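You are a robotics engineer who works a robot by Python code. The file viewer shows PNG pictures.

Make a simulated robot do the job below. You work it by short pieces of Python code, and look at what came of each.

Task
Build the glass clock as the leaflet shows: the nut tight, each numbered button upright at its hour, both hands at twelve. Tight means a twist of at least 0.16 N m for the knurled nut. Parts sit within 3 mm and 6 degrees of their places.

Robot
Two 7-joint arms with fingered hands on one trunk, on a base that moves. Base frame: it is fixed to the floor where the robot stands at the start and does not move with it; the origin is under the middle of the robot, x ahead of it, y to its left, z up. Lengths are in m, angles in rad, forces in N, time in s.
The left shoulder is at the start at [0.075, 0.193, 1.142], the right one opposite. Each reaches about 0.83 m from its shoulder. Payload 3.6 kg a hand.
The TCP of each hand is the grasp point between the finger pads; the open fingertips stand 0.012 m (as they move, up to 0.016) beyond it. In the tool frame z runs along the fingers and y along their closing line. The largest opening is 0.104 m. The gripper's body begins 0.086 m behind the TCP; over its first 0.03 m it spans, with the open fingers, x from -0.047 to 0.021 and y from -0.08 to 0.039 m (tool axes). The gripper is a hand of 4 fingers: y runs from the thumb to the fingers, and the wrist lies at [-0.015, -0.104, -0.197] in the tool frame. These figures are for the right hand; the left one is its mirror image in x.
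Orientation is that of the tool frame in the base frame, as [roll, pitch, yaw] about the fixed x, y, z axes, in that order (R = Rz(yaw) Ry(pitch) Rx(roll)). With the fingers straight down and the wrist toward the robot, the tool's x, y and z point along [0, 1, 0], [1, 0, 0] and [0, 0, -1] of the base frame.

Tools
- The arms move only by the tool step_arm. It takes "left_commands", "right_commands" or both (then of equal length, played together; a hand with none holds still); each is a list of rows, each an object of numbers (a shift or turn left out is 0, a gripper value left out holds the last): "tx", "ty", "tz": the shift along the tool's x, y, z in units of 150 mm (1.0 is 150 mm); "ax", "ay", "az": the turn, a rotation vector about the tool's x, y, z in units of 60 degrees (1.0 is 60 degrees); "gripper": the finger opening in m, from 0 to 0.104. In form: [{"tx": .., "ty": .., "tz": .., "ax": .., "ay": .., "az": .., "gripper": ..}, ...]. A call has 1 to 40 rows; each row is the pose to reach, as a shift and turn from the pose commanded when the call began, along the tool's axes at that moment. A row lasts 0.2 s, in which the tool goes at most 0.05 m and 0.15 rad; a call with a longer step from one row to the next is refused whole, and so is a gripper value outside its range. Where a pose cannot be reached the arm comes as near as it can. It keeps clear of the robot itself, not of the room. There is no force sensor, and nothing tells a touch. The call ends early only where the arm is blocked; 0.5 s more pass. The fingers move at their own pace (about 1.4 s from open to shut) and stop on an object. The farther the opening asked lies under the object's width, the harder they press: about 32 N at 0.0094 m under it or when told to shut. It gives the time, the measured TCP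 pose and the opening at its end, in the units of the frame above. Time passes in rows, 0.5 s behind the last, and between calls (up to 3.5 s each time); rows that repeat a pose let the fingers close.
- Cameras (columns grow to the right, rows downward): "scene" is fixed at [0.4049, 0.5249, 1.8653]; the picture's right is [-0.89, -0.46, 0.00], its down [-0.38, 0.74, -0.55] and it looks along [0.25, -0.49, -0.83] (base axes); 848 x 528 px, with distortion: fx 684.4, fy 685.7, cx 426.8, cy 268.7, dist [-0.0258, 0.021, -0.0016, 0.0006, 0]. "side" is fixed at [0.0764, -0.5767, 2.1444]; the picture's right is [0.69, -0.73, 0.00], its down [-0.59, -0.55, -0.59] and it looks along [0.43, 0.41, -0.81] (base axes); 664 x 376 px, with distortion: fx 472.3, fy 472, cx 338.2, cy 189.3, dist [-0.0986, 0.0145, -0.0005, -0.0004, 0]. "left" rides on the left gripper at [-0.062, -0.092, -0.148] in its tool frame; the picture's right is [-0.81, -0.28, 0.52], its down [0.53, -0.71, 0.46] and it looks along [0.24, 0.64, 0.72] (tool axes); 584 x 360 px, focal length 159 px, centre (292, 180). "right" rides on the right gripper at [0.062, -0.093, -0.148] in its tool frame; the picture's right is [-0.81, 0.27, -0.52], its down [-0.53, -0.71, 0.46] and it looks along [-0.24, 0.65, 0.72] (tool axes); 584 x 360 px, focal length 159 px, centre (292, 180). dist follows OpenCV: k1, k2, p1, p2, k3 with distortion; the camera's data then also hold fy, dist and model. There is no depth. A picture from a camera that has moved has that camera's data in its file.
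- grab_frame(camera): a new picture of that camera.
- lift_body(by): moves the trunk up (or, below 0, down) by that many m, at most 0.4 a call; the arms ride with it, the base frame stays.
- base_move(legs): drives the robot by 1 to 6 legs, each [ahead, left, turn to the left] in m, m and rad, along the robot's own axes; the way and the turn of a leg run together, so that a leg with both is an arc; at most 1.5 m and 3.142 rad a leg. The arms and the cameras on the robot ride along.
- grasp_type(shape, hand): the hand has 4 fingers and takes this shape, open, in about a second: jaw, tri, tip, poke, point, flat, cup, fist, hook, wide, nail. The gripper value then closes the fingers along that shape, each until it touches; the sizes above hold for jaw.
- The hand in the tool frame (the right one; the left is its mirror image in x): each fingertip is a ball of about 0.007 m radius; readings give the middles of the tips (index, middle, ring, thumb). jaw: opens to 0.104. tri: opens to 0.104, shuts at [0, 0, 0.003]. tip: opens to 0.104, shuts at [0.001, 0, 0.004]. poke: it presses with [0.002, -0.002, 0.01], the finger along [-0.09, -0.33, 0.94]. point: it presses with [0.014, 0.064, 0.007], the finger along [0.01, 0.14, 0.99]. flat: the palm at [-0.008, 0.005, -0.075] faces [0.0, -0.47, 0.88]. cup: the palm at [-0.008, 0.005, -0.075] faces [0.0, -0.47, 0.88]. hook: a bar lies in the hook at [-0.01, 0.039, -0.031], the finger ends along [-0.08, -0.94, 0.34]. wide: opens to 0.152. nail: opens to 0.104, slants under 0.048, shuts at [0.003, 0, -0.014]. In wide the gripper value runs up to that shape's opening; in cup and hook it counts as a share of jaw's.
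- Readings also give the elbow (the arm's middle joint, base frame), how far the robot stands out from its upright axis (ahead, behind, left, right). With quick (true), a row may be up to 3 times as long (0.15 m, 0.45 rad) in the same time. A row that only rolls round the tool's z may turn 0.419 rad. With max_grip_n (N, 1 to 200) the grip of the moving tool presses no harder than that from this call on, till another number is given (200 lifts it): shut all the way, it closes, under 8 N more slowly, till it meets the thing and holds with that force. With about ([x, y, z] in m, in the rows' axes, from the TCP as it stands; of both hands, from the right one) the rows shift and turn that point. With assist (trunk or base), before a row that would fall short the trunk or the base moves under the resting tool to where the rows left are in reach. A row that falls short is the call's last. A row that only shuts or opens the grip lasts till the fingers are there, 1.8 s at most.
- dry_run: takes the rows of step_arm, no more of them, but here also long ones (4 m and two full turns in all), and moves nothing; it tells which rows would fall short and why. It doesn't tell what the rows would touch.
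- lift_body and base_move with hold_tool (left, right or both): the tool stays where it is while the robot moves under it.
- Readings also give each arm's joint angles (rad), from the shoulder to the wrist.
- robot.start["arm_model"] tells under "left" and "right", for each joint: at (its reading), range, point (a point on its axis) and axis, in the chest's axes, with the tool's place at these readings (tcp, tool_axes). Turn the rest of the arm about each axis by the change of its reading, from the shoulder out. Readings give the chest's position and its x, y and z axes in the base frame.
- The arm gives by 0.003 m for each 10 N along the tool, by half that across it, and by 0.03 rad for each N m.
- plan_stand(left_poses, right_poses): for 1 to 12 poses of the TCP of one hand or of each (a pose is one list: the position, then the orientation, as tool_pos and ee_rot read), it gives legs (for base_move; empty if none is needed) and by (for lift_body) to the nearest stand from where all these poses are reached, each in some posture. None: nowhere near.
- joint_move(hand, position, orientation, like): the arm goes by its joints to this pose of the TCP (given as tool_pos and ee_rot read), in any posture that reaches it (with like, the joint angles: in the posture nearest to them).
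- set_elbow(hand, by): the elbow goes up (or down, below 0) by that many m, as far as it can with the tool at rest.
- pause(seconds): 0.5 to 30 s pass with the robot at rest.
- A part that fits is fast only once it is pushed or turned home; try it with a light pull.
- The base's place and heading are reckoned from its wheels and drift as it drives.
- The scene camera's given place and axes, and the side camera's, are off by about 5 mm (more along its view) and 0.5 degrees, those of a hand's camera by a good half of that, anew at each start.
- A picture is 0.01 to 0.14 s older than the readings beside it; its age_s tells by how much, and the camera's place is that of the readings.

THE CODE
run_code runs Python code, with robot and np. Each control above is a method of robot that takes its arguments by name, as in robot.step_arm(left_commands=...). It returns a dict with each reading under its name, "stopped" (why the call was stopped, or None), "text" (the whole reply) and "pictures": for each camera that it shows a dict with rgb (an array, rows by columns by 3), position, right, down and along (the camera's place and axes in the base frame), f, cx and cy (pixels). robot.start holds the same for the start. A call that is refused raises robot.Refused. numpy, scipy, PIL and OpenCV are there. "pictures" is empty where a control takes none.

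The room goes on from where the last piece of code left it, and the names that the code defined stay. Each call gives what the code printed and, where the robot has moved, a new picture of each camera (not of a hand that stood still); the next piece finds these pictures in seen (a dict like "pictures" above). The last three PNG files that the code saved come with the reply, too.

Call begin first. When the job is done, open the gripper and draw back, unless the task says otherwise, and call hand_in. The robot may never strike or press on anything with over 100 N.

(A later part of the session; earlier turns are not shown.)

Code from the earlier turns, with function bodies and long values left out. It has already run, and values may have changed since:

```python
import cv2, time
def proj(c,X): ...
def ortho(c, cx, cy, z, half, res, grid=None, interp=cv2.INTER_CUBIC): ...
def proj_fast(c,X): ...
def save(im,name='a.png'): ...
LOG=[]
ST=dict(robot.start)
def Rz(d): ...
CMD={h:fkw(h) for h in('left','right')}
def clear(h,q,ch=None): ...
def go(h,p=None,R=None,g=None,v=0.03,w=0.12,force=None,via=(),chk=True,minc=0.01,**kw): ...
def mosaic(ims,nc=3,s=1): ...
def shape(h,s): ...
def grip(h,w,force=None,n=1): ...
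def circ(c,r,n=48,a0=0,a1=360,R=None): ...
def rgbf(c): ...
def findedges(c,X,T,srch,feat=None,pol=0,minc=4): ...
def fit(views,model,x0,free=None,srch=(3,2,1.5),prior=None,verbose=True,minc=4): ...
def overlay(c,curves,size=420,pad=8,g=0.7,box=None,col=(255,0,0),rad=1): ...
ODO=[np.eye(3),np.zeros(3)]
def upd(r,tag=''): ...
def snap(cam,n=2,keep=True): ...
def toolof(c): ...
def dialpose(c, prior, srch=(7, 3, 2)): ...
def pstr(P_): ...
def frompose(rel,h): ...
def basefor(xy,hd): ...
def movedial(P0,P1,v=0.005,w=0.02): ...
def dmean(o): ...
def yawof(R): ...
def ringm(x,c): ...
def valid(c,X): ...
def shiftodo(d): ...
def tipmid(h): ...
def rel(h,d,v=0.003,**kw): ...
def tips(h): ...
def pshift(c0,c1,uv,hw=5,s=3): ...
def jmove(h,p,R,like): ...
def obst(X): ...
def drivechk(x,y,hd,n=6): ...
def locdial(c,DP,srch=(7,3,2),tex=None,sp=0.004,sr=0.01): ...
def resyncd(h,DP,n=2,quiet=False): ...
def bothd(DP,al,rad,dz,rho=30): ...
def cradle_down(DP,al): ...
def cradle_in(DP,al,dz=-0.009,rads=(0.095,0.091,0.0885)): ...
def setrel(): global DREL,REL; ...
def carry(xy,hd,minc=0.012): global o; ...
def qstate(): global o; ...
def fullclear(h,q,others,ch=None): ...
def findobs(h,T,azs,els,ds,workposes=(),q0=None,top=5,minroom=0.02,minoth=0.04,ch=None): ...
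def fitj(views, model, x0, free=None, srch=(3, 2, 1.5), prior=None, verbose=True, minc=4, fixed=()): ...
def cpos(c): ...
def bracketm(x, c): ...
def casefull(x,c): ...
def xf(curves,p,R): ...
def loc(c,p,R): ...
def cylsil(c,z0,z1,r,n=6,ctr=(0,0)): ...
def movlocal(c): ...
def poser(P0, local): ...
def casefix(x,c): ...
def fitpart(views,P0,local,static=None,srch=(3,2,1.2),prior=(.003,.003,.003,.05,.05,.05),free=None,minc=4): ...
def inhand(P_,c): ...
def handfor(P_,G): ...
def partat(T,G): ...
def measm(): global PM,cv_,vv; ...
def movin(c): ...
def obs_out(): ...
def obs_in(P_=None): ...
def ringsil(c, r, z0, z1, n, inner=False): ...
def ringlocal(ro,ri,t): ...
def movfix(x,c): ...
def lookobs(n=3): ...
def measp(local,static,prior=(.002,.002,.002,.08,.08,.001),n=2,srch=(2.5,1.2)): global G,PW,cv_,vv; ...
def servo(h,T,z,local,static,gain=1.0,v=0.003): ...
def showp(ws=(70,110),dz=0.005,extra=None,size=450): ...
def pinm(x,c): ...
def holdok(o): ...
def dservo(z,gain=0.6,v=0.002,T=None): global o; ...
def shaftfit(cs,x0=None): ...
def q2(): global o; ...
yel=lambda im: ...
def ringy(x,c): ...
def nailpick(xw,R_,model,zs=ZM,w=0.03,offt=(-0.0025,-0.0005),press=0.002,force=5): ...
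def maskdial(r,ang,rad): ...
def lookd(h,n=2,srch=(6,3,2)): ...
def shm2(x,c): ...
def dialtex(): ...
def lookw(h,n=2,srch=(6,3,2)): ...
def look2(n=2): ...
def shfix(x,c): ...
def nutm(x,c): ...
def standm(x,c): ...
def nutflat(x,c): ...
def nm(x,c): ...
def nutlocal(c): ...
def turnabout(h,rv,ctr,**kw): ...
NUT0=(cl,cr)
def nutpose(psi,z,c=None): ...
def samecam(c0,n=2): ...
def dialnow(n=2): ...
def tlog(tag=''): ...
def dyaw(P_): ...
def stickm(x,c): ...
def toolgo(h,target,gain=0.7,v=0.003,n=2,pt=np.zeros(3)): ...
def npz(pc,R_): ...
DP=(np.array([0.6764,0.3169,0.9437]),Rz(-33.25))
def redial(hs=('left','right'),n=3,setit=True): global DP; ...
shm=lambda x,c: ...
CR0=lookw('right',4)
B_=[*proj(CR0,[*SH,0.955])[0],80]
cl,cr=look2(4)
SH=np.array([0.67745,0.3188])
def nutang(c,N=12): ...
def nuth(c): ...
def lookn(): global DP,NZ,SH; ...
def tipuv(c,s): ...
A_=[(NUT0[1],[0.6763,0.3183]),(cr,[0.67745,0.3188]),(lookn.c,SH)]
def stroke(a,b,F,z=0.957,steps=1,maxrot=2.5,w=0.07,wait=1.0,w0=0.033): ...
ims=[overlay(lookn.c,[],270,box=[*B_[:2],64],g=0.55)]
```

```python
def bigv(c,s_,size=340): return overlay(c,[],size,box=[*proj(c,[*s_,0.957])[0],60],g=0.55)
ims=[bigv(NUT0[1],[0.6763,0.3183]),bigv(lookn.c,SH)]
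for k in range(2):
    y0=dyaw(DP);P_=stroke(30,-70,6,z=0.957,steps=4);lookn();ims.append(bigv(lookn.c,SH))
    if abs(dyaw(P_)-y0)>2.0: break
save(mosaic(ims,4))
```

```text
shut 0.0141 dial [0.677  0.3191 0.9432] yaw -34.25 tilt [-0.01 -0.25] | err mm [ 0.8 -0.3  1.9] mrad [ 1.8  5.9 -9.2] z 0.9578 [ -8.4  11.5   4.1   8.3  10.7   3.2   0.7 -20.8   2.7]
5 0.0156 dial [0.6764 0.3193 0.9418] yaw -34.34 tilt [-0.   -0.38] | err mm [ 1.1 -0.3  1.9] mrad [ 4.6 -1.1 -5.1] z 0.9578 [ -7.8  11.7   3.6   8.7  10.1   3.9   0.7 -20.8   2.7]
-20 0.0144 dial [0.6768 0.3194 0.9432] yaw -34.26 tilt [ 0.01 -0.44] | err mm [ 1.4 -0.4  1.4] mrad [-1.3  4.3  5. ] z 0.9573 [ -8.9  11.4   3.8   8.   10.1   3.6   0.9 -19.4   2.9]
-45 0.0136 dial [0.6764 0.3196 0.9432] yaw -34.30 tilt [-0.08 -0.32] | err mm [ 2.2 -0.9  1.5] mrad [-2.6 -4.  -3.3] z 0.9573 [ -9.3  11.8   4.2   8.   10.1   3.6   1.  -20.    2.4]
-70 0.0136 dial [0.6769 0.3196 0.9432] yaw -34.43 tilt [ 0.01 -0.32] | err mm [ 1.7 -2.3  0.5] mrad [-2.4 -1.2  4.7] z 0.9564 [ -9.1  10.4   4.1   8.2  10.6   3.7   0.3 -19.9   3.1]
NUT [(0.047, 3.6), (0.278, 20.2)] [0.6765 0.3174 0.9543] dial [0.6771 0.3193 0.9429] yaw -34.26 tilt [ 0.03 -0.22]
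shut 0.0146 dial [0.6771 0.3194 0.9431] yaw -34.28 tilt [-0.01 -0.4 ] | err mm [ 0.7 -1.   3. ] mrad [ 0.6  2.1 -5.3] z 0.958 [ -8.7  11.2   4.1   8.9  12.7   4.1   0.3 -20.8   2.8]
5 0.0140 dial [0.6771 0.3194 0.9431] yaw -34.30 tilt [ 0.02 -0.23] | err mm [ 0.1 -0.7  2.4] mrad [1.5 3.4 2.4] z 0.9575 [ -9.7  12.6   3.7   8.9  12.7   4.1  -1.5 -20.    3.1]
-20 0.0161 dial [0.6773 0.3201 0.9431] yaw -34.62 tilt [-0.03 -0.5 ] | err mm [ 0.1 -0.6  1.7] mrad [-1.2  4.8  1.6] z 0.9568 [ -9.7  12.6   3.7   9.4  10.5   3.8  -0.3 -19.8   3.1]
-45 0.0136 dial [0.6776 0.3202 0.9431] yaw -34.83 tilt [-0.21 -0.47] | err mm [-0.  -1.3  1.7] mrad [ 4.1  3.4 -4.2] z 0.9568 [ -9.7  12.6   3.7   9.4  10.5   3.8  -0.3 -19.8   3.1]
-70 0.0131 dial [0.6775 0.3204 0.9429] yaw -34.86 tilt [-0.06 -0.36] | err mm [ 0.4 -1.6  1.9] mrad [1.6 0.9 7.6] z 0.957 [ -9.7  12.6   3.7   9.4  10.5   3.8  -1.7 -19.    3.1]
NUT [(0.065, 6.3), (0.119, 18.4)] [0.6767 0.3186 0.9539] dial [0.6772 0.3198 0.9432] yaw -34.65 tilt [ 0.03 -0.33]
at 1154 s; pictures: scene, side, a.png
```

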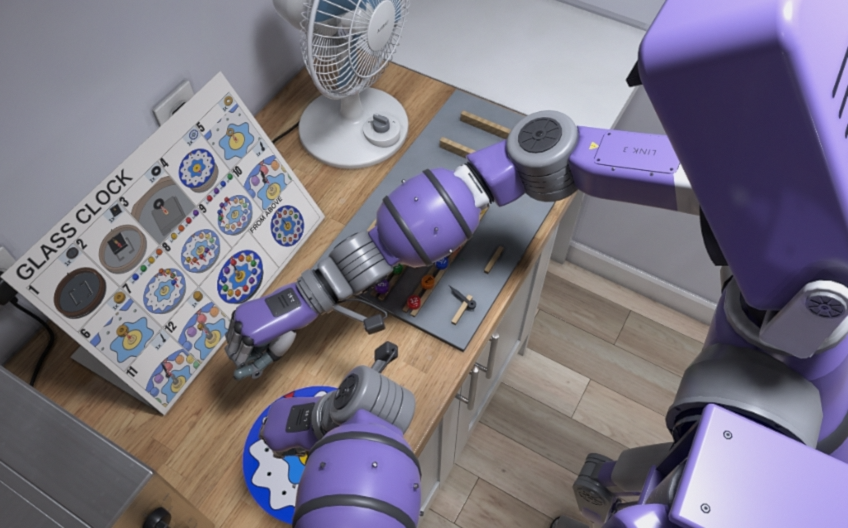

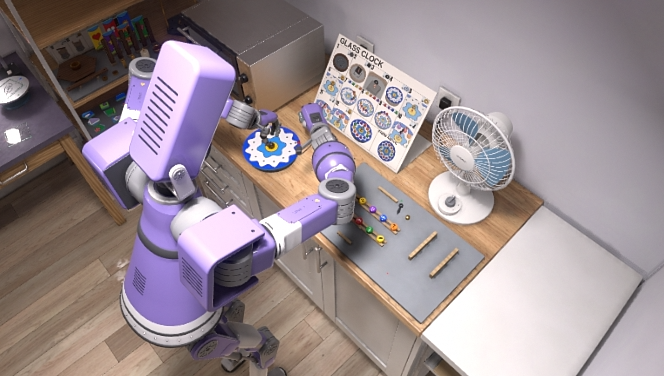

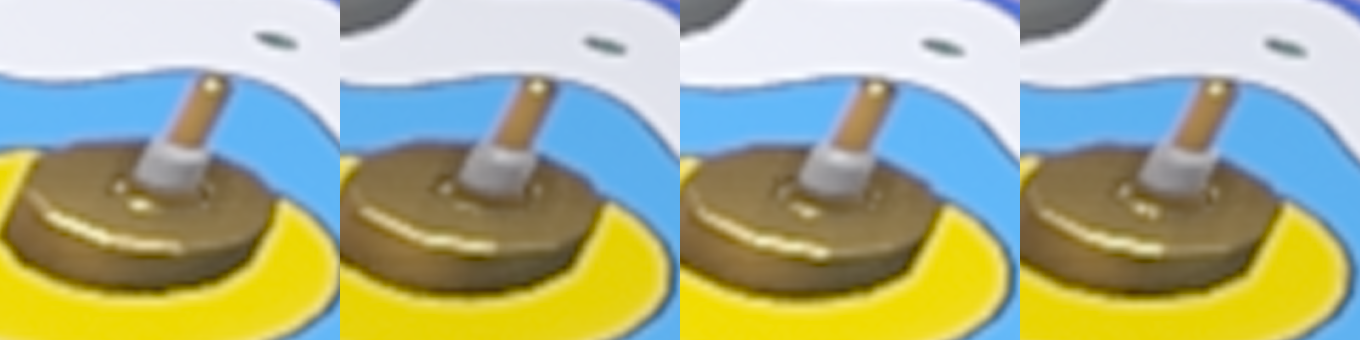

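```python
def nutang(c,N=12):
    x=fit([c],lambda x,c:nm(x,c)[:1],[*SH,0.953,0,0,0.0114,0.0077,0.004],free=[0,1,2,5],srch=(3,2,1.2),prior=[.0015,.0015,.0005,.1,.1,.0003,.002,.001],verbose=False)
    l=loc(c,x[:3],np.eye(3));out=[]
    X,T=ringsil(l,x[5],-0.0077,0,180);a=np.arctan2(X[:,1],X[:,0]);X=X+x[:3]
    uv,n,ok,b=findedges(c,X,T,1.2);u0=proj_fast(c,X);ur=(proj_fast(c,X+1e-3*np.c_[np.cos(a),np.sin(a),0*a])-u0);g=(ur*n).sum(1)
    d=((uv-u0)*n).sum(1)/g;ca=np.arctan2(l['position'][1],l['position'][0]);da=np.abs((a-ca+np.pi)%(2*np.pi)-np.pi)
    for sel in(da<np.radians(75),):
        o_=ok&sel&(b>15)
        A=np.c_[np.cos(N*a),np.sin(N*a),np.ones_like(a),np.cos(a),np.sin(a),np.cos(2*a),np.sin(2*a),np.cos(3*a),np.sin(3*a)][o_]
        w=np.abs(g[o_]);s=np.linalg.lstsq(A*w[:,None],d[o_]*w,rcond=None)[0];out.append((round(float(np.hypot(*s[:2])),3),round(float(np.degrees(np.arctan2(s[1],s[0]))/N%(360/N)),1)))
    return out,x[:3].round(4)
def lookn(n=6):
    global SH,DP
    go('left',*nutpose(20,0.985),via=[(np.r_[CMD['left'][0][:2],0.975],None)],v=0.012,w=0.14,chk=False)
    c=samecam(CR0,n);P_=dialpose(c,DP);r=nutang(c);print('NUT',r,'rel. dial %.1f'%((r[0][0][1]-dyaw(P_))%30),'dial',pstr(P_));lookn.c=c
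    SH=SH+(P_[0][:2]-lookn.p0[:2]);DP=(np.r_[DP[0][:2]+P_[0][:2]-lookn.p0[:2],0.9437],Rz(dyaw(P_)));lookn.p0=P_[0];return r
lookn.p0=np.array([0.6772,0.3198,0.9432])
lookn();ims=[bigv(lookn.c,SH)]
for a,b,F in((20,8,6),(20,8,6),(20,8,6)):
    print('stroke',a-b,F);stroke(a,b,F,z=0.957);lookn();ims.append(bigv(lookn.c,SH))
save(mosaic(ims,4));print(SH,DP[0])
```

```text
NUT ([(0.096, 8.1)], array([0.677 , 0.3197, 0.9529])) rel. dial 12.8 dial [0.6776 0.3199 0.9429] yaw -34.68 tilt [ 0.04 -0.34]
stroke 12 6
shut 0.0144 dial [0.6772 0.3195 0.9434] yaw -34.18 tilt [-0.04 -0.3 ] | err mm [1.2 0.  2. ] mrad [  1.5   5.5 -10.4] z 0.9573 [ -9.1  10.    4.2   8.4   8.    3.6   0.6 -22.1   3.4]
8 0.0120 dial [0.6766 0.3192 0.9426] yaw -34.40 tilt [-0.07 -0.28] | err mm [0.7 0.2 2.6] mrad [ 5.4  5.5 -2.6] z 0.9579 [ -8.6   8.3   3.8   9.4   6.2   4.1   0.3 -17.9   2.3]
NUT ([(0.075, 5.2)], array([0.6764, 0.3192, 0.9529])) rel. dial 9.5 dial [0.677  0.3192 0.9432] yaw -34.31 tilt [ 0.1  -0.24]
stroke 12 6
shut 0.0136 dial [0.6774 0.3195 0.943 ] yaw -34.39 tilt [-0.13 -0.46] | err mm [0.6 0.7 2.9] mrad [ 2.4  3.  -6.1] z 0.9573 [ -8.5   9.7   4.1   9.5   9.1   4.2   0.2 -21.4   2.9]
8 0.0127 dial [0.6772 0.319  0.9431] yaw -34.44 tilt [-0.12 -0.44] | err mm [0.8 1.  2.4] mrad [3.7 0.7 1.1] z 0.9569 [ -8.8  10.4   3.3   9.5   9.1   4.2  -0.5 -21.4   2.9]
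NUT ([(0.057, 28.3)], array([0.6764, 0.3189, 0.953 ])) rel. dial 2.7 dial [0.677  0.3192 0.9431] yaw -34.36 tilt [ 0.09 -0.23]
stroke 12 6
shut 0.0130 dial [0.6775 0.3197 0.9428] yaw -34.38 tilt [-0.05 -0.47] | err mm [-0.2 -1.6  2.8] mrad [-1.1  3.3 -7.4] z 0.9578 [ -8.7  11.    4.3   8.   11.9   4.3  -0.2 -19.6   2.2]
8 0.0142 dial [0.6774 0.3196 0.9429] yaw -34.63 tilt [ 0.08 -0.38] | err mm [ 0.1 -1.5  2. ] mrad [ 1.3  1.4 20.5] z 0.9569 [ -8.7  11.    4.3   8.   11.9   4.3  -0.2 -19.6   2.2]
NUT ([(0.07, 15.7)], array([0.6765, 0.3187, 0.9529])) rel. dial 20.2 dial [0.677  0.3193 0.9429] yaw -34.45 tilt [ 0.13 -0.24]
[0.6776 0.3202] [0.6773 0.3195 0.9437]
at 1182 s; pictures: scene, side, a.png
```

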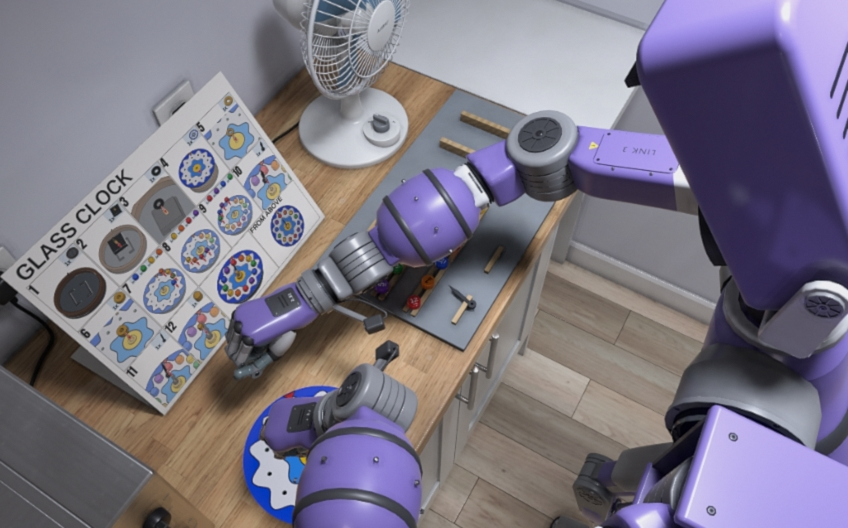

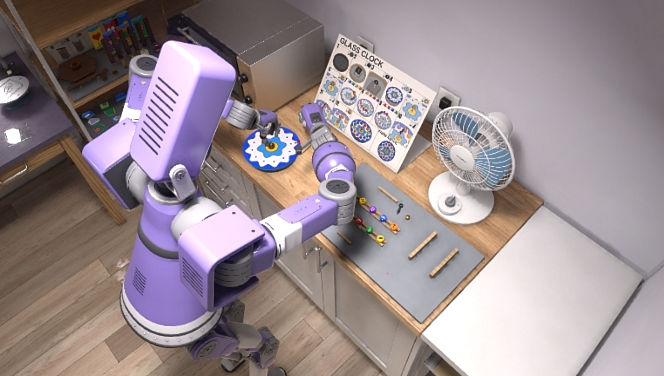

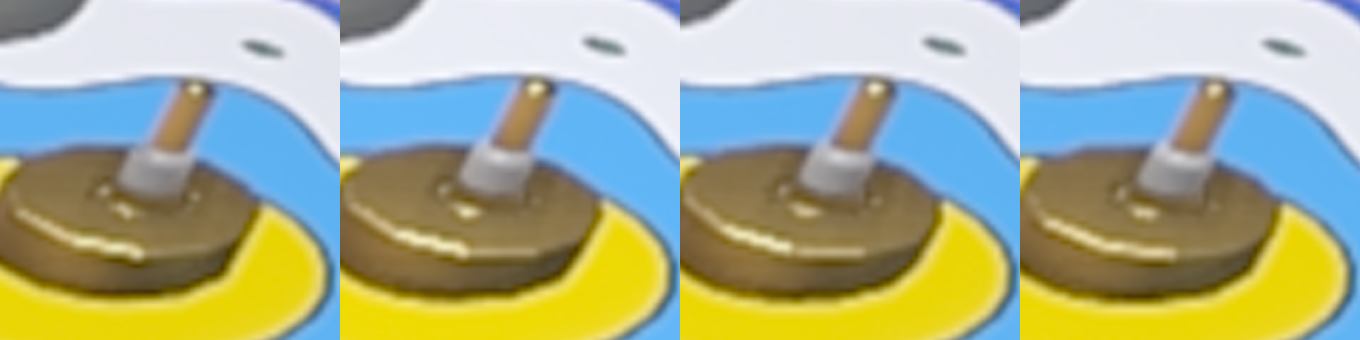

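```python
cl,cr=look2(4)
x=fit([cl,cr],lambda x,c:nm(x,c),[*SH,0.953,0,0,0.0114,0.0077,0.004],free=[0,1,2],srch=(3,2,1.2),prior=[.003,.003,.003,.1,.1,.002,.002,.001]);SH=x[:2].copy()
CT=np.array([-0.0003,-0.002,0])
ims=[]
for a,b,F in((30,-10,8),(30,-10,8),(30,-10,8),(30,-10,8)):
    print('stroke',a-b,F);y0=dyaw(DP);P_=stroke(a,b,F,z=0.957,steps=4,w=0.05);lookn();ims.append(bigv(lookn.c,SH))
    if abs(dyaw(P_)-y0)>2.0: break
save(mosaic(ims,4))
```

```text
fit [0.67698, 0.31953, 0.9535, 0.0, 0.0, 0.0114, 0.0077, 0.004] sd(mm) [0.05 0.15 0.14] res 0.16 n 103
stroke 40 8
shut 0.0139 dial [0.677  0.3194 0.9432] yaw -34.32 tilt [-0.13 -0.52] | err mm [ 0.1 -1.6  2.2] mrad [ 1.4  4.1 -6.7] z 0.9576 [ -8.7  10.9   4.1   9.3  10.5   3.9   0.5 -19.9   3.5]
20 0.0133 dial [0.6772 0.3196 0.9432] yaw -34.45 tilt [-0.09 -0.53] | err mm [ 0.6 -0.8  1.8] mrad [ 1.   4.2 17.9] z 0.9573 [ -8.7  10.9   4.1   9.3  10.5   3.9  -0.4 -19.9   3.1]
10 0.0132 dial [0.6776 0.3195 0.943 ] yaw -34.76 tilt [-0.16 -0.46] | err mm [ 0.3 -1.2  1.7] mrad [1.7 3.4 4.3] z 0.9571 [ -8.7  10.9   4.1   9.3  10.5   3.9  -0.4 -19.9   3.1]
0 0.0132 dial [0.6777 0.3201 0.9431] yaw -34.89 tilt [-0.07 -0.46] | err mm [ 0.2 -1.5  1.4] mrad [2.8 4.3 5. ] z 0.9569 [ -8.7  10.9   4.1   9.3  10.5   3.9  -0.2 -20.4   3. ]
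-10 0.0126 dial [0.6777 0.3199 0.9429] yaw -34.88 tilt [ 0.01 -0.52] | err mm [-0.5 -1.3  1.7] mrad [ 1.  -1.5 -3. ] z 0.9571 [ -9.7   9.7   5.    9.3  10.5   3.9  -0.2 -20.4   3. ]
NUT ([(0.066, 8.6)], array([0.677 , 0.3192, 0.9531])) rel. dial 13.1 dial [0.6777 0.3196 0.9432] yaw -34.50 tilt [-0.   -0.32]
stroke 40 8
shut 0.0123 dial [0.6779 0.3197 0.943 ] yaw -34.60 tilt [ 0.01 -0.5 ] | err mm [ 0.2 -0.1  2.6] mrad [ 4.7  3.8 -6.5] z 0.9577 [ -8.7   8.8   3.9   8.5  10.    3.8   0.1 -19.6   3.4]
20 0.0115 dial [0.6779 0.3195 0.9428] yaw -34.62 tilt [-0.03 -0.57] | err mm [ 0.3 -0.3  3. ] mrad [ 4.6  2.7 -4.4] z 0.9581 [ -9.    9.1   4.5   8.5  10.    3.8   0.1 -19.6   3.4]
10 0.0119 dial [0.6774 0.3195 0.9431] yaw -34.64 tilt [-0.01 -0.49] | err mm [ 0.3 -0.7  2.8] mrad [2.4 3.  8.8] z 0.9579 [ -9.3   9.    3.5   8.5  10.    3.8   1.1 -20.5   2.9]
0 0.0114 dial [0.6776 0.3201 0.9429] yaw -34.79 tilt [-0.07 -0.62] | err mm [-0.  -0.8  2.2] mrad [ 0.2  3.3 -4.6] z 0.9573 [ -8.4   7.8   3.6   8.3   9.1   3.2   1.1 -18.2   3.1]
-10 0.0070 dial [0.6776 0.3192 0.9432] yaw -34.61 tilt [-0.03 -0.41] | err mm [-0.6 -0.3  2.4] mrad [ 1.7  2.4 -2.3] z 0.9575 [ -8.7   5.8   4.1   8.6   8.9   4.1   0.1 -16.    2.6]
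NUT ([(0.091, 27.7)], array([0.6771, 0.3188, 0.953 ])) rel. dial 2.3 dial [0.6775 0.3191 0.9431] yaw -34.59 tilt [ 0.08 -0.24]
stroke 40 8
shut 0.0014 dial [0.6781 0.3196 0.9426] yaw -34.64 tilt [-0.   -0.51] | err mm [-1.4 -1.9  3.2] mrad [ 0.6  8.3 -8.6] z 0.958 [-10.    5.8   4.7   8.9   8.7   5.    1.6 -13.3   3.8]
20 0.0012 dial [0.6778 0.3194 0.9427] yaw -34.41 tilt [ 0.01 -0.48] | err mm [-0.7 -1.5  3.1] mrad [3.  7.7 6.3] z 0.9579 [-10.    5.8   4.7   8.9   8.2   5.    1.3 -15.4   4.2]
10 0.0018 dial [0.6776 0.3192 0.9425] yaw -34.31 tilt [ 0.1  -0.27] | err mm [-0.3 -1.6  4.8] mrad [ 3.8 10.2 -1.1] z 0.9596 [-10.8   4.7   3.8   8.5   7.7   4.4   1.9  -9.6   2.1]
0 0.0013 dial [0.6776 0.3198 0.9427] yaw -34.37 tilt [ 0.03 -0.4 ] | err mm [-0.1 -1.6  6. ] mrad [-0.9 11.5 -4.7] z 0.9608 [-10.8   4.7   3.8   8.5   7.7   4.4   1.9  -9.6   2.1]
NUT ([(0.07, 14.0)], array([0.6774, 0.3186, 0.953 ])) rel. dial 18.3 dial [0.6769 0.319  0.9432] yaw -34.32 tilt [ 0.09 -0.18]
stroke 40 8
shut 0.0084 dial [0.6782 0.3195 0.9429] yaw -34.25 tilt [-0.04 -0.44] | err mm [-1.3 -2.2  5.8] mrad [-2.8  8.3 -8. ] z 0.96 [-9.   7.9  4.  10.2 10.6  4.7  0.7 -9.8  0.6]
20 0.0075 dial [0.678  0.3192 0.9427] yaw -34.36 tilt [-0.03 -0.46] | err mm [-1.6 -2.1  5.7] mrad [-0.5 10.2 -0.5] z 0.9599 [-8.6  8.9  3.8 10.2 10.6  4.7  1.  -8.7  0.9]
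10 0.0071 dial [0.6778 0.3194 0.9424] yaw -34.45 tilt [ 0.02 -0.4 ] | err mm [-0.9 -2.   5.5] mrad [-3.6  9.9 -4.9] z 0.9596 [ -9.4   8.4   3.3  10.2  10.6   4.7   1.7 -11.1   0.9]
0 0.0072 dial [0.6781 0.3193 0.9426] yaw -34.58 tilt [-0.03 -0.4 ] | err mm [-1.1 -1.7  5.4] mrad [-0.4  6.1 12.6] z 0.9595 [-9.4  8.4  3.3 10.2 10.6  4.7  0.8 -9.   1.3]
-10 0.0066 dial [0.6778 0.3194 0.9427] yaw -34.55 tilt [-0.05 -0.44] | err mm [-0.9 -1.5  5.2] mrad [2.9 6.8 3.9] z 0.9594 [ -9.    6.7   4.9  10.2   7.9   3.6   1.  -10.1   1.1]
NUT ([(0.133, 21.6)], array([0.6772, 0.319 , 0.953 ])) rel. dial 26.0 dial [0.677  0.3194 0.9432] yaw -34.40 tilt [ 0.11 -0.23]
at 1235 s; pictures: scene, side, a.png
```

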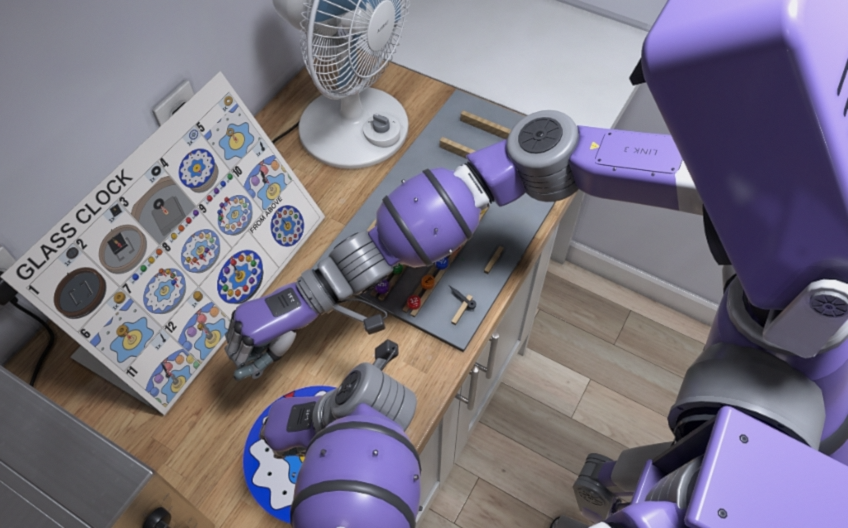

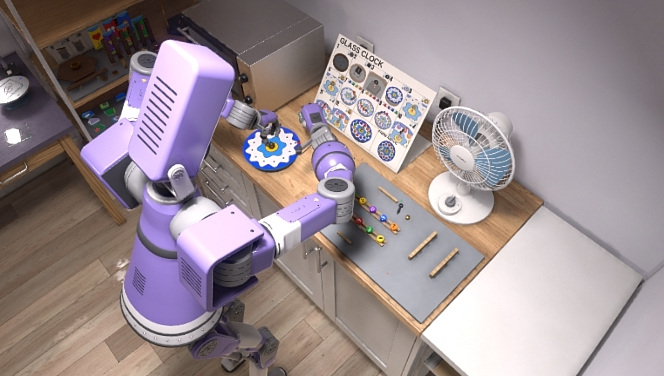

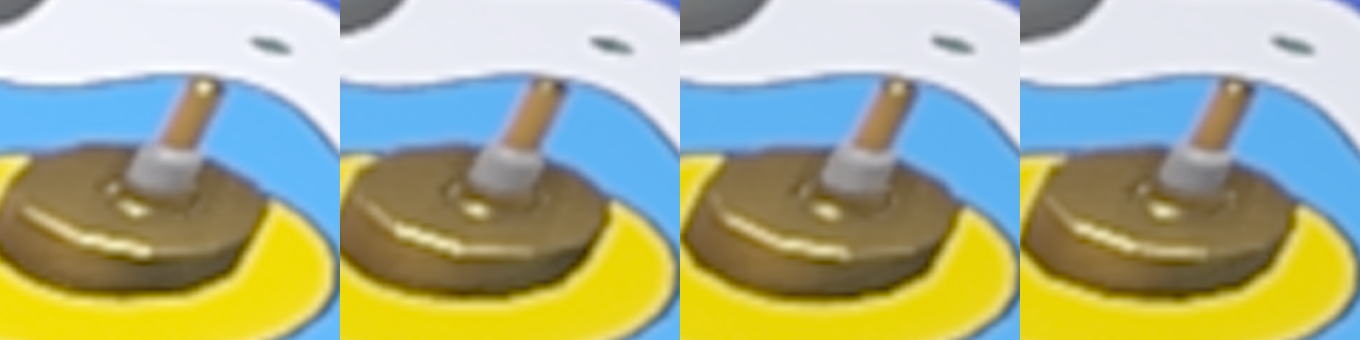

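```python
shape('left','nail');CT=np.array([-0.0025,-0.0005,0])
def lookn(n=6):
    global SH,DP
    go('left',*nutpose(20,0.975),via=[(np.r_[CMD['left'][0][:2],0.965],None)],v=0.012,w=0.14,chk=False)
    c=samecam(CR0,n);P_=dialpose(c,DP);r=nutang(c);print('NUT',r,'rel. dial %.1f'%((r[0][0][1]-dyaw(P_))%30),'dial',pstr(P_));lookn.c=c
    SH=SH+(P_[0][:2]-lookn.p0[:2]);DP=(np.r_[DP[0][:2]+P_[0][:2]-lookn.p0[:2],0.9437],Rz(dyaw(P_)));lookn.p0=P_[0];return r
lookn.p0=np.array([0.677,0.3194,0.9432])
go('left',*nutpose(20,0.975),g=0.034,chk=False,v=0.01)
ims=[]
for a,b,F in((25,-15,10),(25,-15,10)):
    print('stroke',a-b,F);y0=dyaw(DP);P_=stroke(a,b,F,z=0.9378,steps=4,w=0.05,w0=0.034);lookn();ims+=[bigv(stroke.c1,SH),bigv(lookn.c,SH)]
    if abs(dyaw(P_)-y0)>2.0: break
save(mosaic(ims,4))
```

```text
stroke 40 10
shut 0.0111 dial [0.6772 0.3194 0.9426] yaw -34.23 tilt [-0.06 -0.32] | err mm [ 1.  -1.4  2.7] mrad [ 3.   3.5 -7.6] z 0.9382 [ -4.7  10.1 -13.9   8.4  -3.  -59.1  -2.3 -14.2 -15.7]
15 0.0136 dial [0.6766 0.3194 0.943 ] yaw -34.30 tilt [-0.15 -0.33] | err mm [ 1.4 -0.6  2.4] mrad [ 7.4  0.5 -6.7] z 0.9379 [ -4.5  12.3 -14.2   8.6  -2.7 -59.3  -1.5 -15.1 -15.6]
5 0.0121 dial [0.6773 0.3192 0.9428] yaw -34.55 tilt [-0.16 -0.29] | err mm [ 1.3 -0.7  1.7] mrad [ 1.7 -4.  21.5] z 0.9373 [ -3.9  12.6 -14.3   8.6  -2.7 -59.3  -2.  -13.8 -16.4]
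-5 0.0122 dial [0.6784 0.32   0.9424] yaw -34.72 tilt [-0.35 -0.47] | err mm [ 0.6 -1.1  1.7] mrad [ 0.7 -5.6 -0.5] z 0.9373 [ -3.2  11.4 -13.7   8.6  -2.7 -59.3  -1.1 -14.2 -16.2]
-15 0.0115 dial [0.678  0.3199 0.9421] yaw -34.50 tilt [-0.57 -0.06] | err mm [ 0.2 -1.   1.9] mrad [-3.4 -0.4 -2.4] z 0.9375 [ -3.2  11.4 -13.7   8.6  -2.7 -59.3  -2.1 -13.5 -16.8]
NUT ([(0.128, 1.5)], array([0.6773, 0.319 , 0.953 ])) rel. dial 5.4 dial [0.6774 0.3193 0.9431] yaw -33.85 tilt [ 0.07 -0.27]
stroke 40 10
shut 0.0161 dial [0.6777 0.3192 0.9428] yaw -34.43 tilt [-0.05 -0.3 ] | err mm [ 0.4 -0.8  3.7] mrad [ 3.7  6.5 -8.2] z 0.9392 [ -2.7  15.8 -12.6   7.6  -3.4 -46.6  -2.4 -18.3 -15.1]
15 0.0145 dial [0.6778 0.3196 0.9425] yaw -34.59 tilt [-0.23 -0.46] | err mm [-0.4 -0.8  4.5] mrad [10.4  4.1  0.2] z 0.9401 [ -3.6  14.  -13.8   7.8  -3.  -57.7  -2.7 -15.6 -14.1]
5 0.0119 dial [0.6787 0.3199 0.9423] yaw -34.26 tilt [-0.22 -0.47] | err mm [-0.  -1.5  2. ] mrad [-2.  -5.3 -3.5] z 0.9375 [ -3.   12.1 -14.5   8.2  -1.5 -59.7  -1.9 -14.1 -16.3]
-5 0.0119 dial [0.6792 0.3203 0.9418] yaw -34.41 tilt [-0.48 -0.3 ] | err mm [ 0.4 -0.3  1.9] mrad [-1.3 -3.6 -5.2] z 0.9374 [ -3.4  12.6 -13.7   8.6  -2.2 -55.6  -2.  -14.3 -15.5]
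-15 0.0134 dial [0.679  0.3202 0.942 ] yaw -34.33 tilt [-0.44 -0.42] | err mm [-0.3 -1.1  2.5] mrad [-5.6  2.9 -1.6] z 0.938 [ -2.5  14.3 -14.    8.6  -2.2 -55.6  -2.7 -15.9 -15.1]
NUT ([(0.145, 20.4)], array([0.6782, 0.3186, 0.9529])) rel. dial 24.5 dial [0.678  0.3195 0.9431] yaw -34.14 tilt [ 0.04 -0.24]
at 1281 s; pictures: scene, left, side, a.png
```

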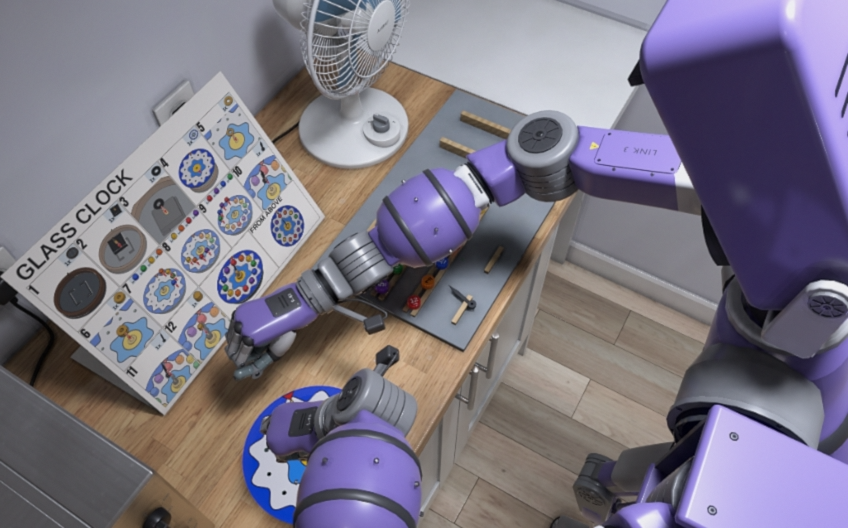

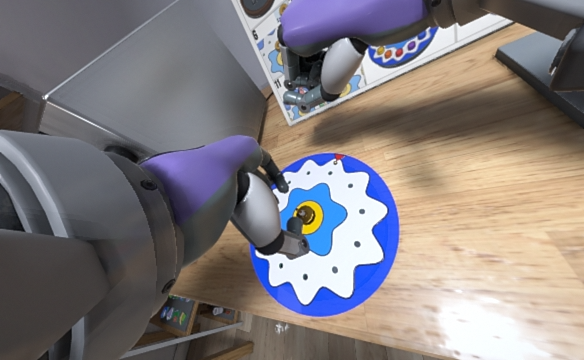

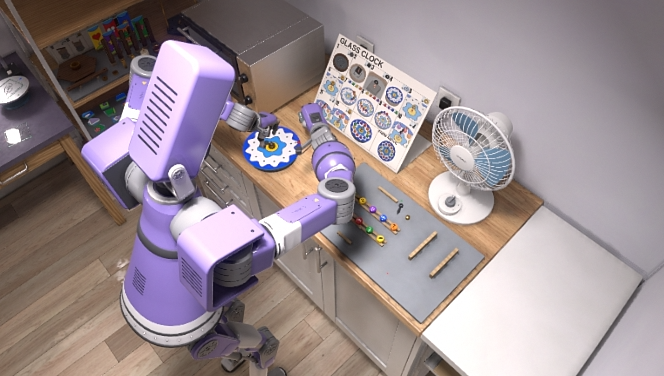

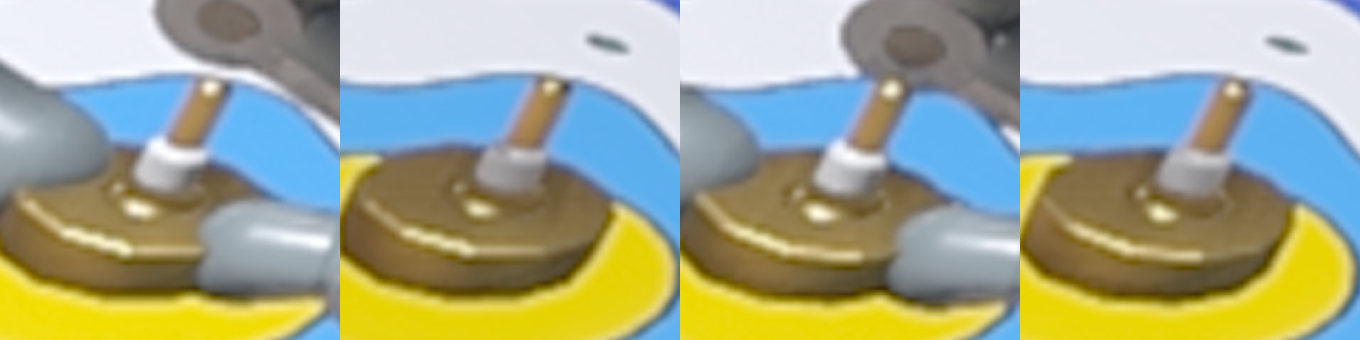

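```python
ims=[]
for a,b,F in((25,-15,10),)*4:
    print('stroke',a-b,F);y0=dyaw(DP);P_=stroke(a,b,F,z=0.9376,steps=4,w=0.05,w0=0.034);lookn();ims+=[bigv(lookn.c,SH)]
    if abs(dyaw(P_)-y0)>2.0: break
save(mosaic(ims,4))
```

```text
stroke 40 10
shut 0.0134 dial [0.6782 0.3199 0.9423] yaw -33.89 tilt [-0.19 -0.39] | err mm [-0.  -1.   1.1] mrad [ 5.  -0.9 -7.1] z 0.9372 [ -4.2  13.3 -14.9   8.6  -3.4 -53.7  -2.5 -13.5 -17.2]
15 0.0122 dial [0.6787 0.3199 0.9423] yaw -34.22 tilt [-0.26 -0.45] | err mm [ 0.2 -0.8  1.1] mrad [ 1.3 -0.1 17. ] z 0.9372 [ -3.9  11.5 -14.9   8.9  -2.4 -58.9  -2.5 -13.5 -17.2]
5 0.0125 dial [0.6782 0.3198 0.942 ] yaw -34.62 tilt [-0.16 -0.44] | err mm [ 0.4 -0.7  0.8] mrad [ 4.5 -1.6 -2.7] z 0.9369 [ -3.9  11.5 -14.9   8.9  -2.4 -58.9  -2.  -13.6 -16.6]
-5 0.0125 dial [0.6789 0.3198 0.9425] yaw -34.35 tilt [-0.23 -0.43] | err mm [-0.   0.   0.7] mrad [-1.  -1.3 -1.1] z 0.9369 [ -3.9  11.5 -14.9   8.9  -2.4 -58.9  -2.  -13.6 -16.6]
-15 0.0118 dial [0.6787 0.3193 0.9423] yaw -33.86 tilt [-0.35 -0.46] | err mm [-0.   0.3  1.2] mrad [ 0.2 -1.7 -9.1] z 0.9373 [ -3.1  11.7 -13.7   8.3  -1.9 -59.2  -2.  -13.6 -16.6]
NUT ([(0.156, 1.1)], array([0.6779, 0.3189, 0.9529])) rel. dial 4.7 dial [0.6779 0.3186 0.943 ] yaw -33.56 tilt [ 0.11 -0.22]
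stroke 40 10
shut 0.0152 dial [0.6788 0.3194 0.9427] yaw -34.02 tilt [-0.14 -0.51] | err mm [-0.9 -1.2  1.9] mrad [ 4.   4.9 -4.1] z 0.9375 [ -4.1  12.7 -14.8   9.5  -4.  -50.6  -2.1 -13.1 -16. ]
15 0.0162 dial [0.6792 0.3197 0.9423] yaw -34.36 tilt [-0.21 -0.57] | err mm [-1.3 -1.7  3.2] mrad [ 2.6  0.5 -4.5] z 0.9388 [ -4.2  14.6 -13.8   7.8  -3.5 -59.2  -2.1 -16.1 -15.8]
5 0.0175 dial [0.6791 0.3194 0.9424] yaw -34.33 tilt [-0.16 -0.4 ] | err mm [-1.1 -0.4  3. ] mrad [ 4.8 -0.7  3.6] z 0.9386 [ -3.8  16.4 -13.2   7.8  -3.5 -59.2  -2.1 -17.1 -15.2]
-5 0.0161 dial [0.6787 0.32   0.9422] yaw -34.82 tilt [-0.4 -0.6] | err mm [-0.1 -0.6  1. ] mrad [ 1.6 -4.8 -0.9] z 0.9365 [ -3.3  13.5 -13.8   7.8  -3.5 -59.2  -3.3 -13.9 -15.6]
-15 0.0178 dial [0.6785 0.3195 0.9425] yaw -34.72 tilt [-0.21 -0.48] | err mm [-0.5 -0.6  1.1] mrad [-1.1 -4.1  3. ] z 0.9367 [ -2.6  15.2 -13.7   7.8  -3.5 -59.2  -3.4 -15.4 -15.5]
NUT ([(0.13, 23.6)], array([0.6778, 0.3185, 0.953 ])) rel. dial 28.2 dial [0.6782 0.3191 0.9433] yaw -34.59 tilt [ 0.02 -0.19]
stroke 40 10
shut 0.0175 dial [0.6791 0.3198 0.9426] yaw -34.64 tilt [-0.2  -0.46] | err mm [-0.8 -1.6  5.1] mrad [ 0.1  0.8 -7.2] z 0.9396 [ -2.8  16.1 -12.7   7.3  -4.8 -47.9  -2.  -19.2 -14. ]
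15 0.0159 dial [0.6788 0.3198 0.9424] yaw -34.77 tilt [-0.28 -0.52] | err mm [-0.8 -0.6  2.6] mrad [ 1.8 -2.9 -1. ] z 0.9372 [ -3.4  12.7 -15.7   7.2  -2.  -54.8  -2.2 -15.8 -15.9]
5 0.0162 dial [0.6794 0.32   0.9421] yaw -34.82 tilt [-0.15 -0.47] | err mm [-1.8 -1.1  3.5] mrad [-4.3  1.   2.1] z 0.938 [ -2.4  16.1 -13.7   8.   -2.7 -56.1  -2.4 -17.8 -14.9]
-5 0.0149 dial [0.679  0.3196 0.9425] yaw -35.03 tilt [-0.15 -0.45] | err mm [-0.8  0.3  2.8] mrad [-1.9 -1.2  4.1] z 0.9373 [ -3.6  14.2 -14.3   7.7  -2.1 -59.   -4.2 -16.5 -16.4]
-15 0.0134 dial [0.6798 0.3201 0.9419] yaw -35.26 tilt [-0.31 -0.73] | err mm [-1.3 -0.5  2.4] mrad [-1.  -2.5 -1.5] z 0.9369 [ -2.3  12.4 -15.1   7.7  -2.1 -59.   -3.  -15.1 -15.4]
NUT ([(0.128, 8.6)], array([0.6782, 0.3187, 0.953 ])) rel. dial 13.6 dial [0.6787 0.3196 0.943 ] yaw -35.04 tilt [ 0.04 -0.28]
stroke 40 10
shut 0.0129 dial [0.6794 0.3195 0.9425] yaw -34.38 tilt [-0.11 -0.51] | err mm [-1.8  0.8  4.4] mrad [ 2.4 -0.8 -6.4] z 0.9382 [ -4.3  12.9 -13.1   8.8  -3.8 -47.9  -2.9 -16.  -14.7]
15 0.0103 dial [0.6794 0.3197 0.9421] yaw -34.38 tilt [-0.2  -0.58] | err mm [-0.5  0.7  3.1] mrad [ 0.8  2.8 -9.8] z 0.9369 [ -2.5  11.  -13.8   7.8  -2.  -57.6  -3.7 -14.4 -15. ]
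5 0.0112 dial [0.6783 0.3192 0.9422] yaw -33.96 tilt [-0.16 -0.56] | err mm [-0.4  0.6  3.3] mrad [-2.8  0.3 -6.9] z 0.937 [ -3.1  11.  -15.2   7.1  -1.7 -59.1  -1.5 -14.1 -16.5]
-5 0.0107 dial [0.6781 0.3194 0.9422] yaw -33.40 tilt [-0.23 -0.53] | err mm [0.4 1.2 3. ] mrad [ -3.9   2.8 -12.5] z 0.9368 [ -4.2  11.6 -15.4   7.1  -1.7 -59.1  -3.6 -14.  -15.3]
-15 0.0146 dial [0.6784 0.3192 0.942 ] yaw -33.78 tilt [-0.19 -0.51] | err mm [-0.5  1.3  4.6] mrad [ 1.1 -3.7  0.7] z 0.9383 [ -3.6  16.3 -12.4   7.1  -1.7 -59.1  -4.  -16.6 -14.2]
NUT ([(0.059, 20.5)], array([0.678 , 0.3186, 0.9529])) rel. dial 24.1 dial [0.6775 0.3189 0.943 ] yaw -33.61 tilt [ 0.14 -0.24]
at 1368 s; pictures: scene, side, a.png
```

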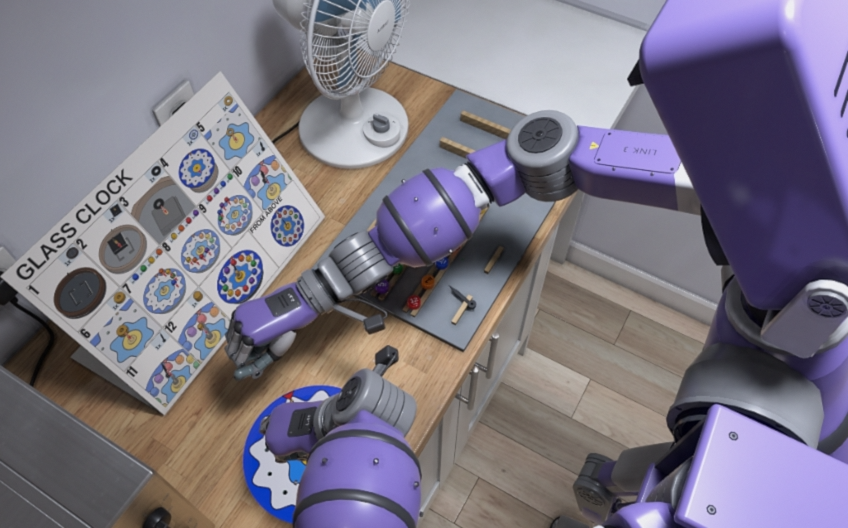

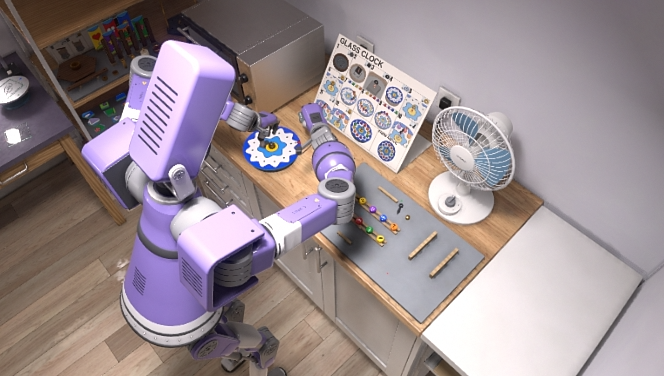

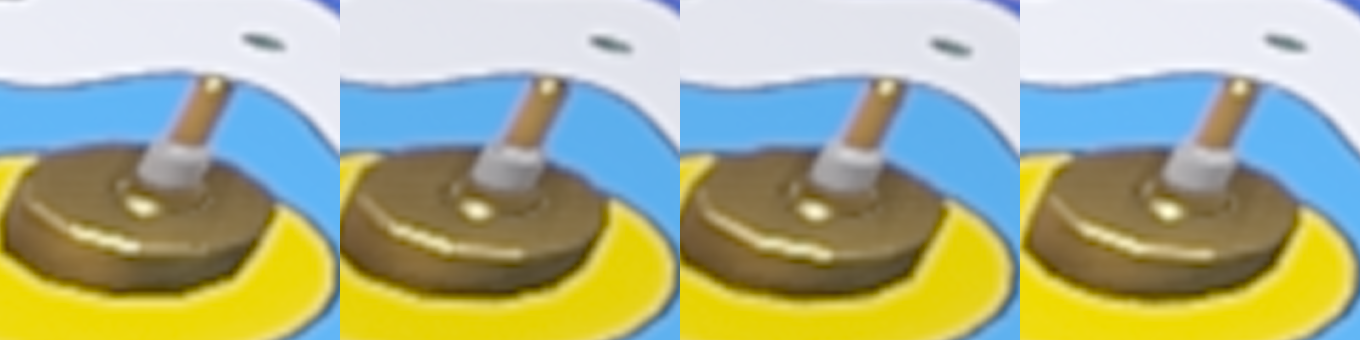

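```python
def nuth2(c):
    # nut top below the shaft tip, mm, from one picture with the axis held to the dial's frame
    def m(x,c):
        p=np.r_[x[:2],x[2]];l=loc(c,p,np.eye(3));ca=np.degrees(np.arctan2(l['position'][1],l['position'][0]))
        return [circ(p,0.0113,24,ca+105,ca+155),circ(p,0.0113,16,ca+215,ca+255),circ(p-[0,0,0.0077],0.0113,30,ca-70,ca+70)]+cylsil(c,0.9635,0.970,0.0019,8,ctr=x[:2])+[circ(np.r_[x[:2],x[3]],0.0019,5,ca+140,ca+220)]
    x=fit([c],m,[*SH,0.953,0.9728],free=[0,2,3],srch=(2.5,1.2),prior=[.002,.002,.003,.003],verbose=False);return round((x[3]-x[2])*1e3,2)
print(nuth2(lookn.c))
ims=[bigv(lookn.c,SH)]
for a,b,F in((30,-70,7),)*3:
    print('stroke',a-b,F);y0=dyaw(DP);P_=stroke(a,b,F,z=0.9376,steps=5,w=0.06,w0=0.034);lookn();ims+=[bigv(lookn.c,SH)];print(nuth2(lookn.c))
    if abs(dyaw(P_)-y0)>2.2: break
save(mosaic(ims,4))
```

```text
18.74
stroke 100 7
shut 0.0174 dial [0.678  0.3189 0.9429] yaw -33.77 tilt [-0.2  -0.48] | err mm [0.5 0.6 3.8] mrad [ 2.2 -0.8 -5.4] z 0.9394 [ -1.6  15.6 -13.    7.9  -4.8 -48.5  -2.8 -19.6 -13.8]
10 0.0144 dial [0.6795 0.3174 0.9428] yaw -34.15 tilt [ 0.06 -0.37] | err mm [-0.9  3.1  1.6] mrad [-3.9 -2.4 -7.5] z 0.9372 [ -2.8  14.3 -14.2   9.2  -2.2 -59.3  -1.6 -15.8 -15.9]
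-10 0.0095 dial None | err mm [-1.6  0.4  0.5] mrad [-3.2  1.1 -1.5] z 0.9361 [ -2.7   8.8 -13.6   9.2  -2.2 -59.3  -2.3 -13.2 -16.6]
Traceback (most recent call last):
  File "code166", line 10, in <module>
    print('stroke',a-b,F);y0=dyaw(DP);P_=stroke(a,b,F,z=0.9376,steps=5,w=0.06,w0=0.034);lookn();ims+=[bigv(lookn.c,SH)];print(nuth2(lookn.c))
                                                                                        ~~~~~^^
  File "code164", line 5, in lookn
    c=samecam(CR0,n);P_=dialpose(c,DP);r=nutang(c);print('NUT',r,'rel. dial %.1f'%((r[0][0][1]-dyaw(P_))%30),'dial',pstr(P_));lookn.c=c
                                                                                               ~~~~^^^^
  File "code132", line 4, in dyaw
    def dyaw(P_): return np.degrees(np.arctan2(P_[1][1,0],P_[1][0,0]))
                                               ~~^^^
TypeError: 'NoneType' object is not subscriptable
at 1391 s; pictures: scene, side
```

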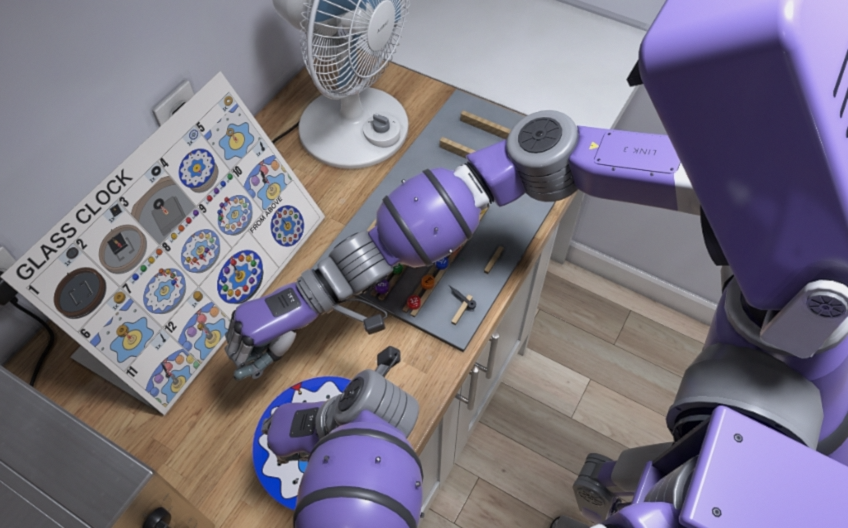

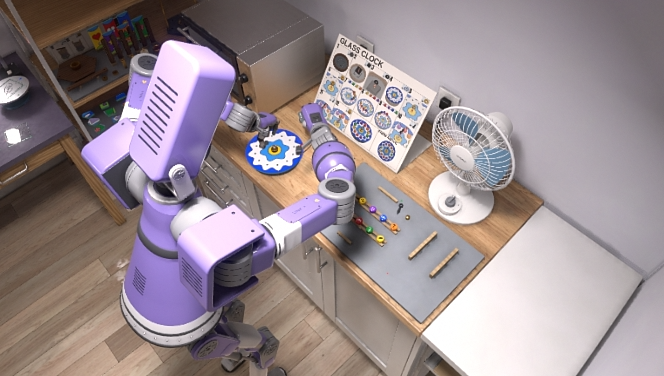

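```python
c=samecam(CR0,4);cl=snap('left',3)
for tag,r in LOG[-9:]:
    print(r['t'],np.round(ODO[0]@r['left_tool_pos']+ODO[1],4),np.degrees(r['left_ee_rot'][2]).round(0)-90,r['left_grip_width'],(np.array(r['left_fingertips'])[[0,3]]*1e3).round(1).ravel())
sc=snap('scene',3)
save(mosaic([overlay(k,[],450,box=[B_[0]+10,B_[1]+15,200]) for k in(stroke.c0,stroke.c1,c)]+[ortho(k,0.68,0.31,0.9437,0.1125,0.0005,grid=0.02) for k in(cl,c,sc)],3))
```

```text
1369.9 [0.6752 0.3203 0.9438] 31.0 0.0333 [ -2.5  24.2 -13.6  -1.4 -25.5 -15.1]
1370.8 [0.6771 0.3218 0.9369] 31.0 0.0338 [ -2.5  24.2 -13.6  -1.4 -25.5 -15.1]
1371.9 [0.6773 0.3216 0.9392] 31.0 0.0203 [ -2.2  17.7 -12.6  -1.5 -18.  -14.1]
1372.9 [0.6784 0.3224 0.9389] 31.0 0.0174 [ -1.6  15.6 -13.   -2.8 -19.6 -13.8]
1374.6 [0.6766 0.3235 0.9373] 11.0 0.0144 [ -2.8  14.3 -14.2  -1.6 -15.8 -15.9]
1382.4 [0.6793 0.3242 0.9358] -9.0 0.0095 [ -2.7   8.8 -13.6  -2.3 -13.2 -16.6]
1388.2 [0.6787 0.3199 0.9361] -9.0 0.0338 [ -1.   23.1 -14.8  -2.6 -21.8 -16.6]
1389.3 [0.6796 0.3213 0.9425] -9.0 0.0327 [ -2.1  24.1 -13.1  -1.8 -24.2 -15.4]
1391.0 [0.6765 0.3209 0.9759] 21.0 0.0327 [ -2.1  24.1 -13.1  -1.8 -24.2 -15.4]
at 1391 s; pictures: a.png
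```

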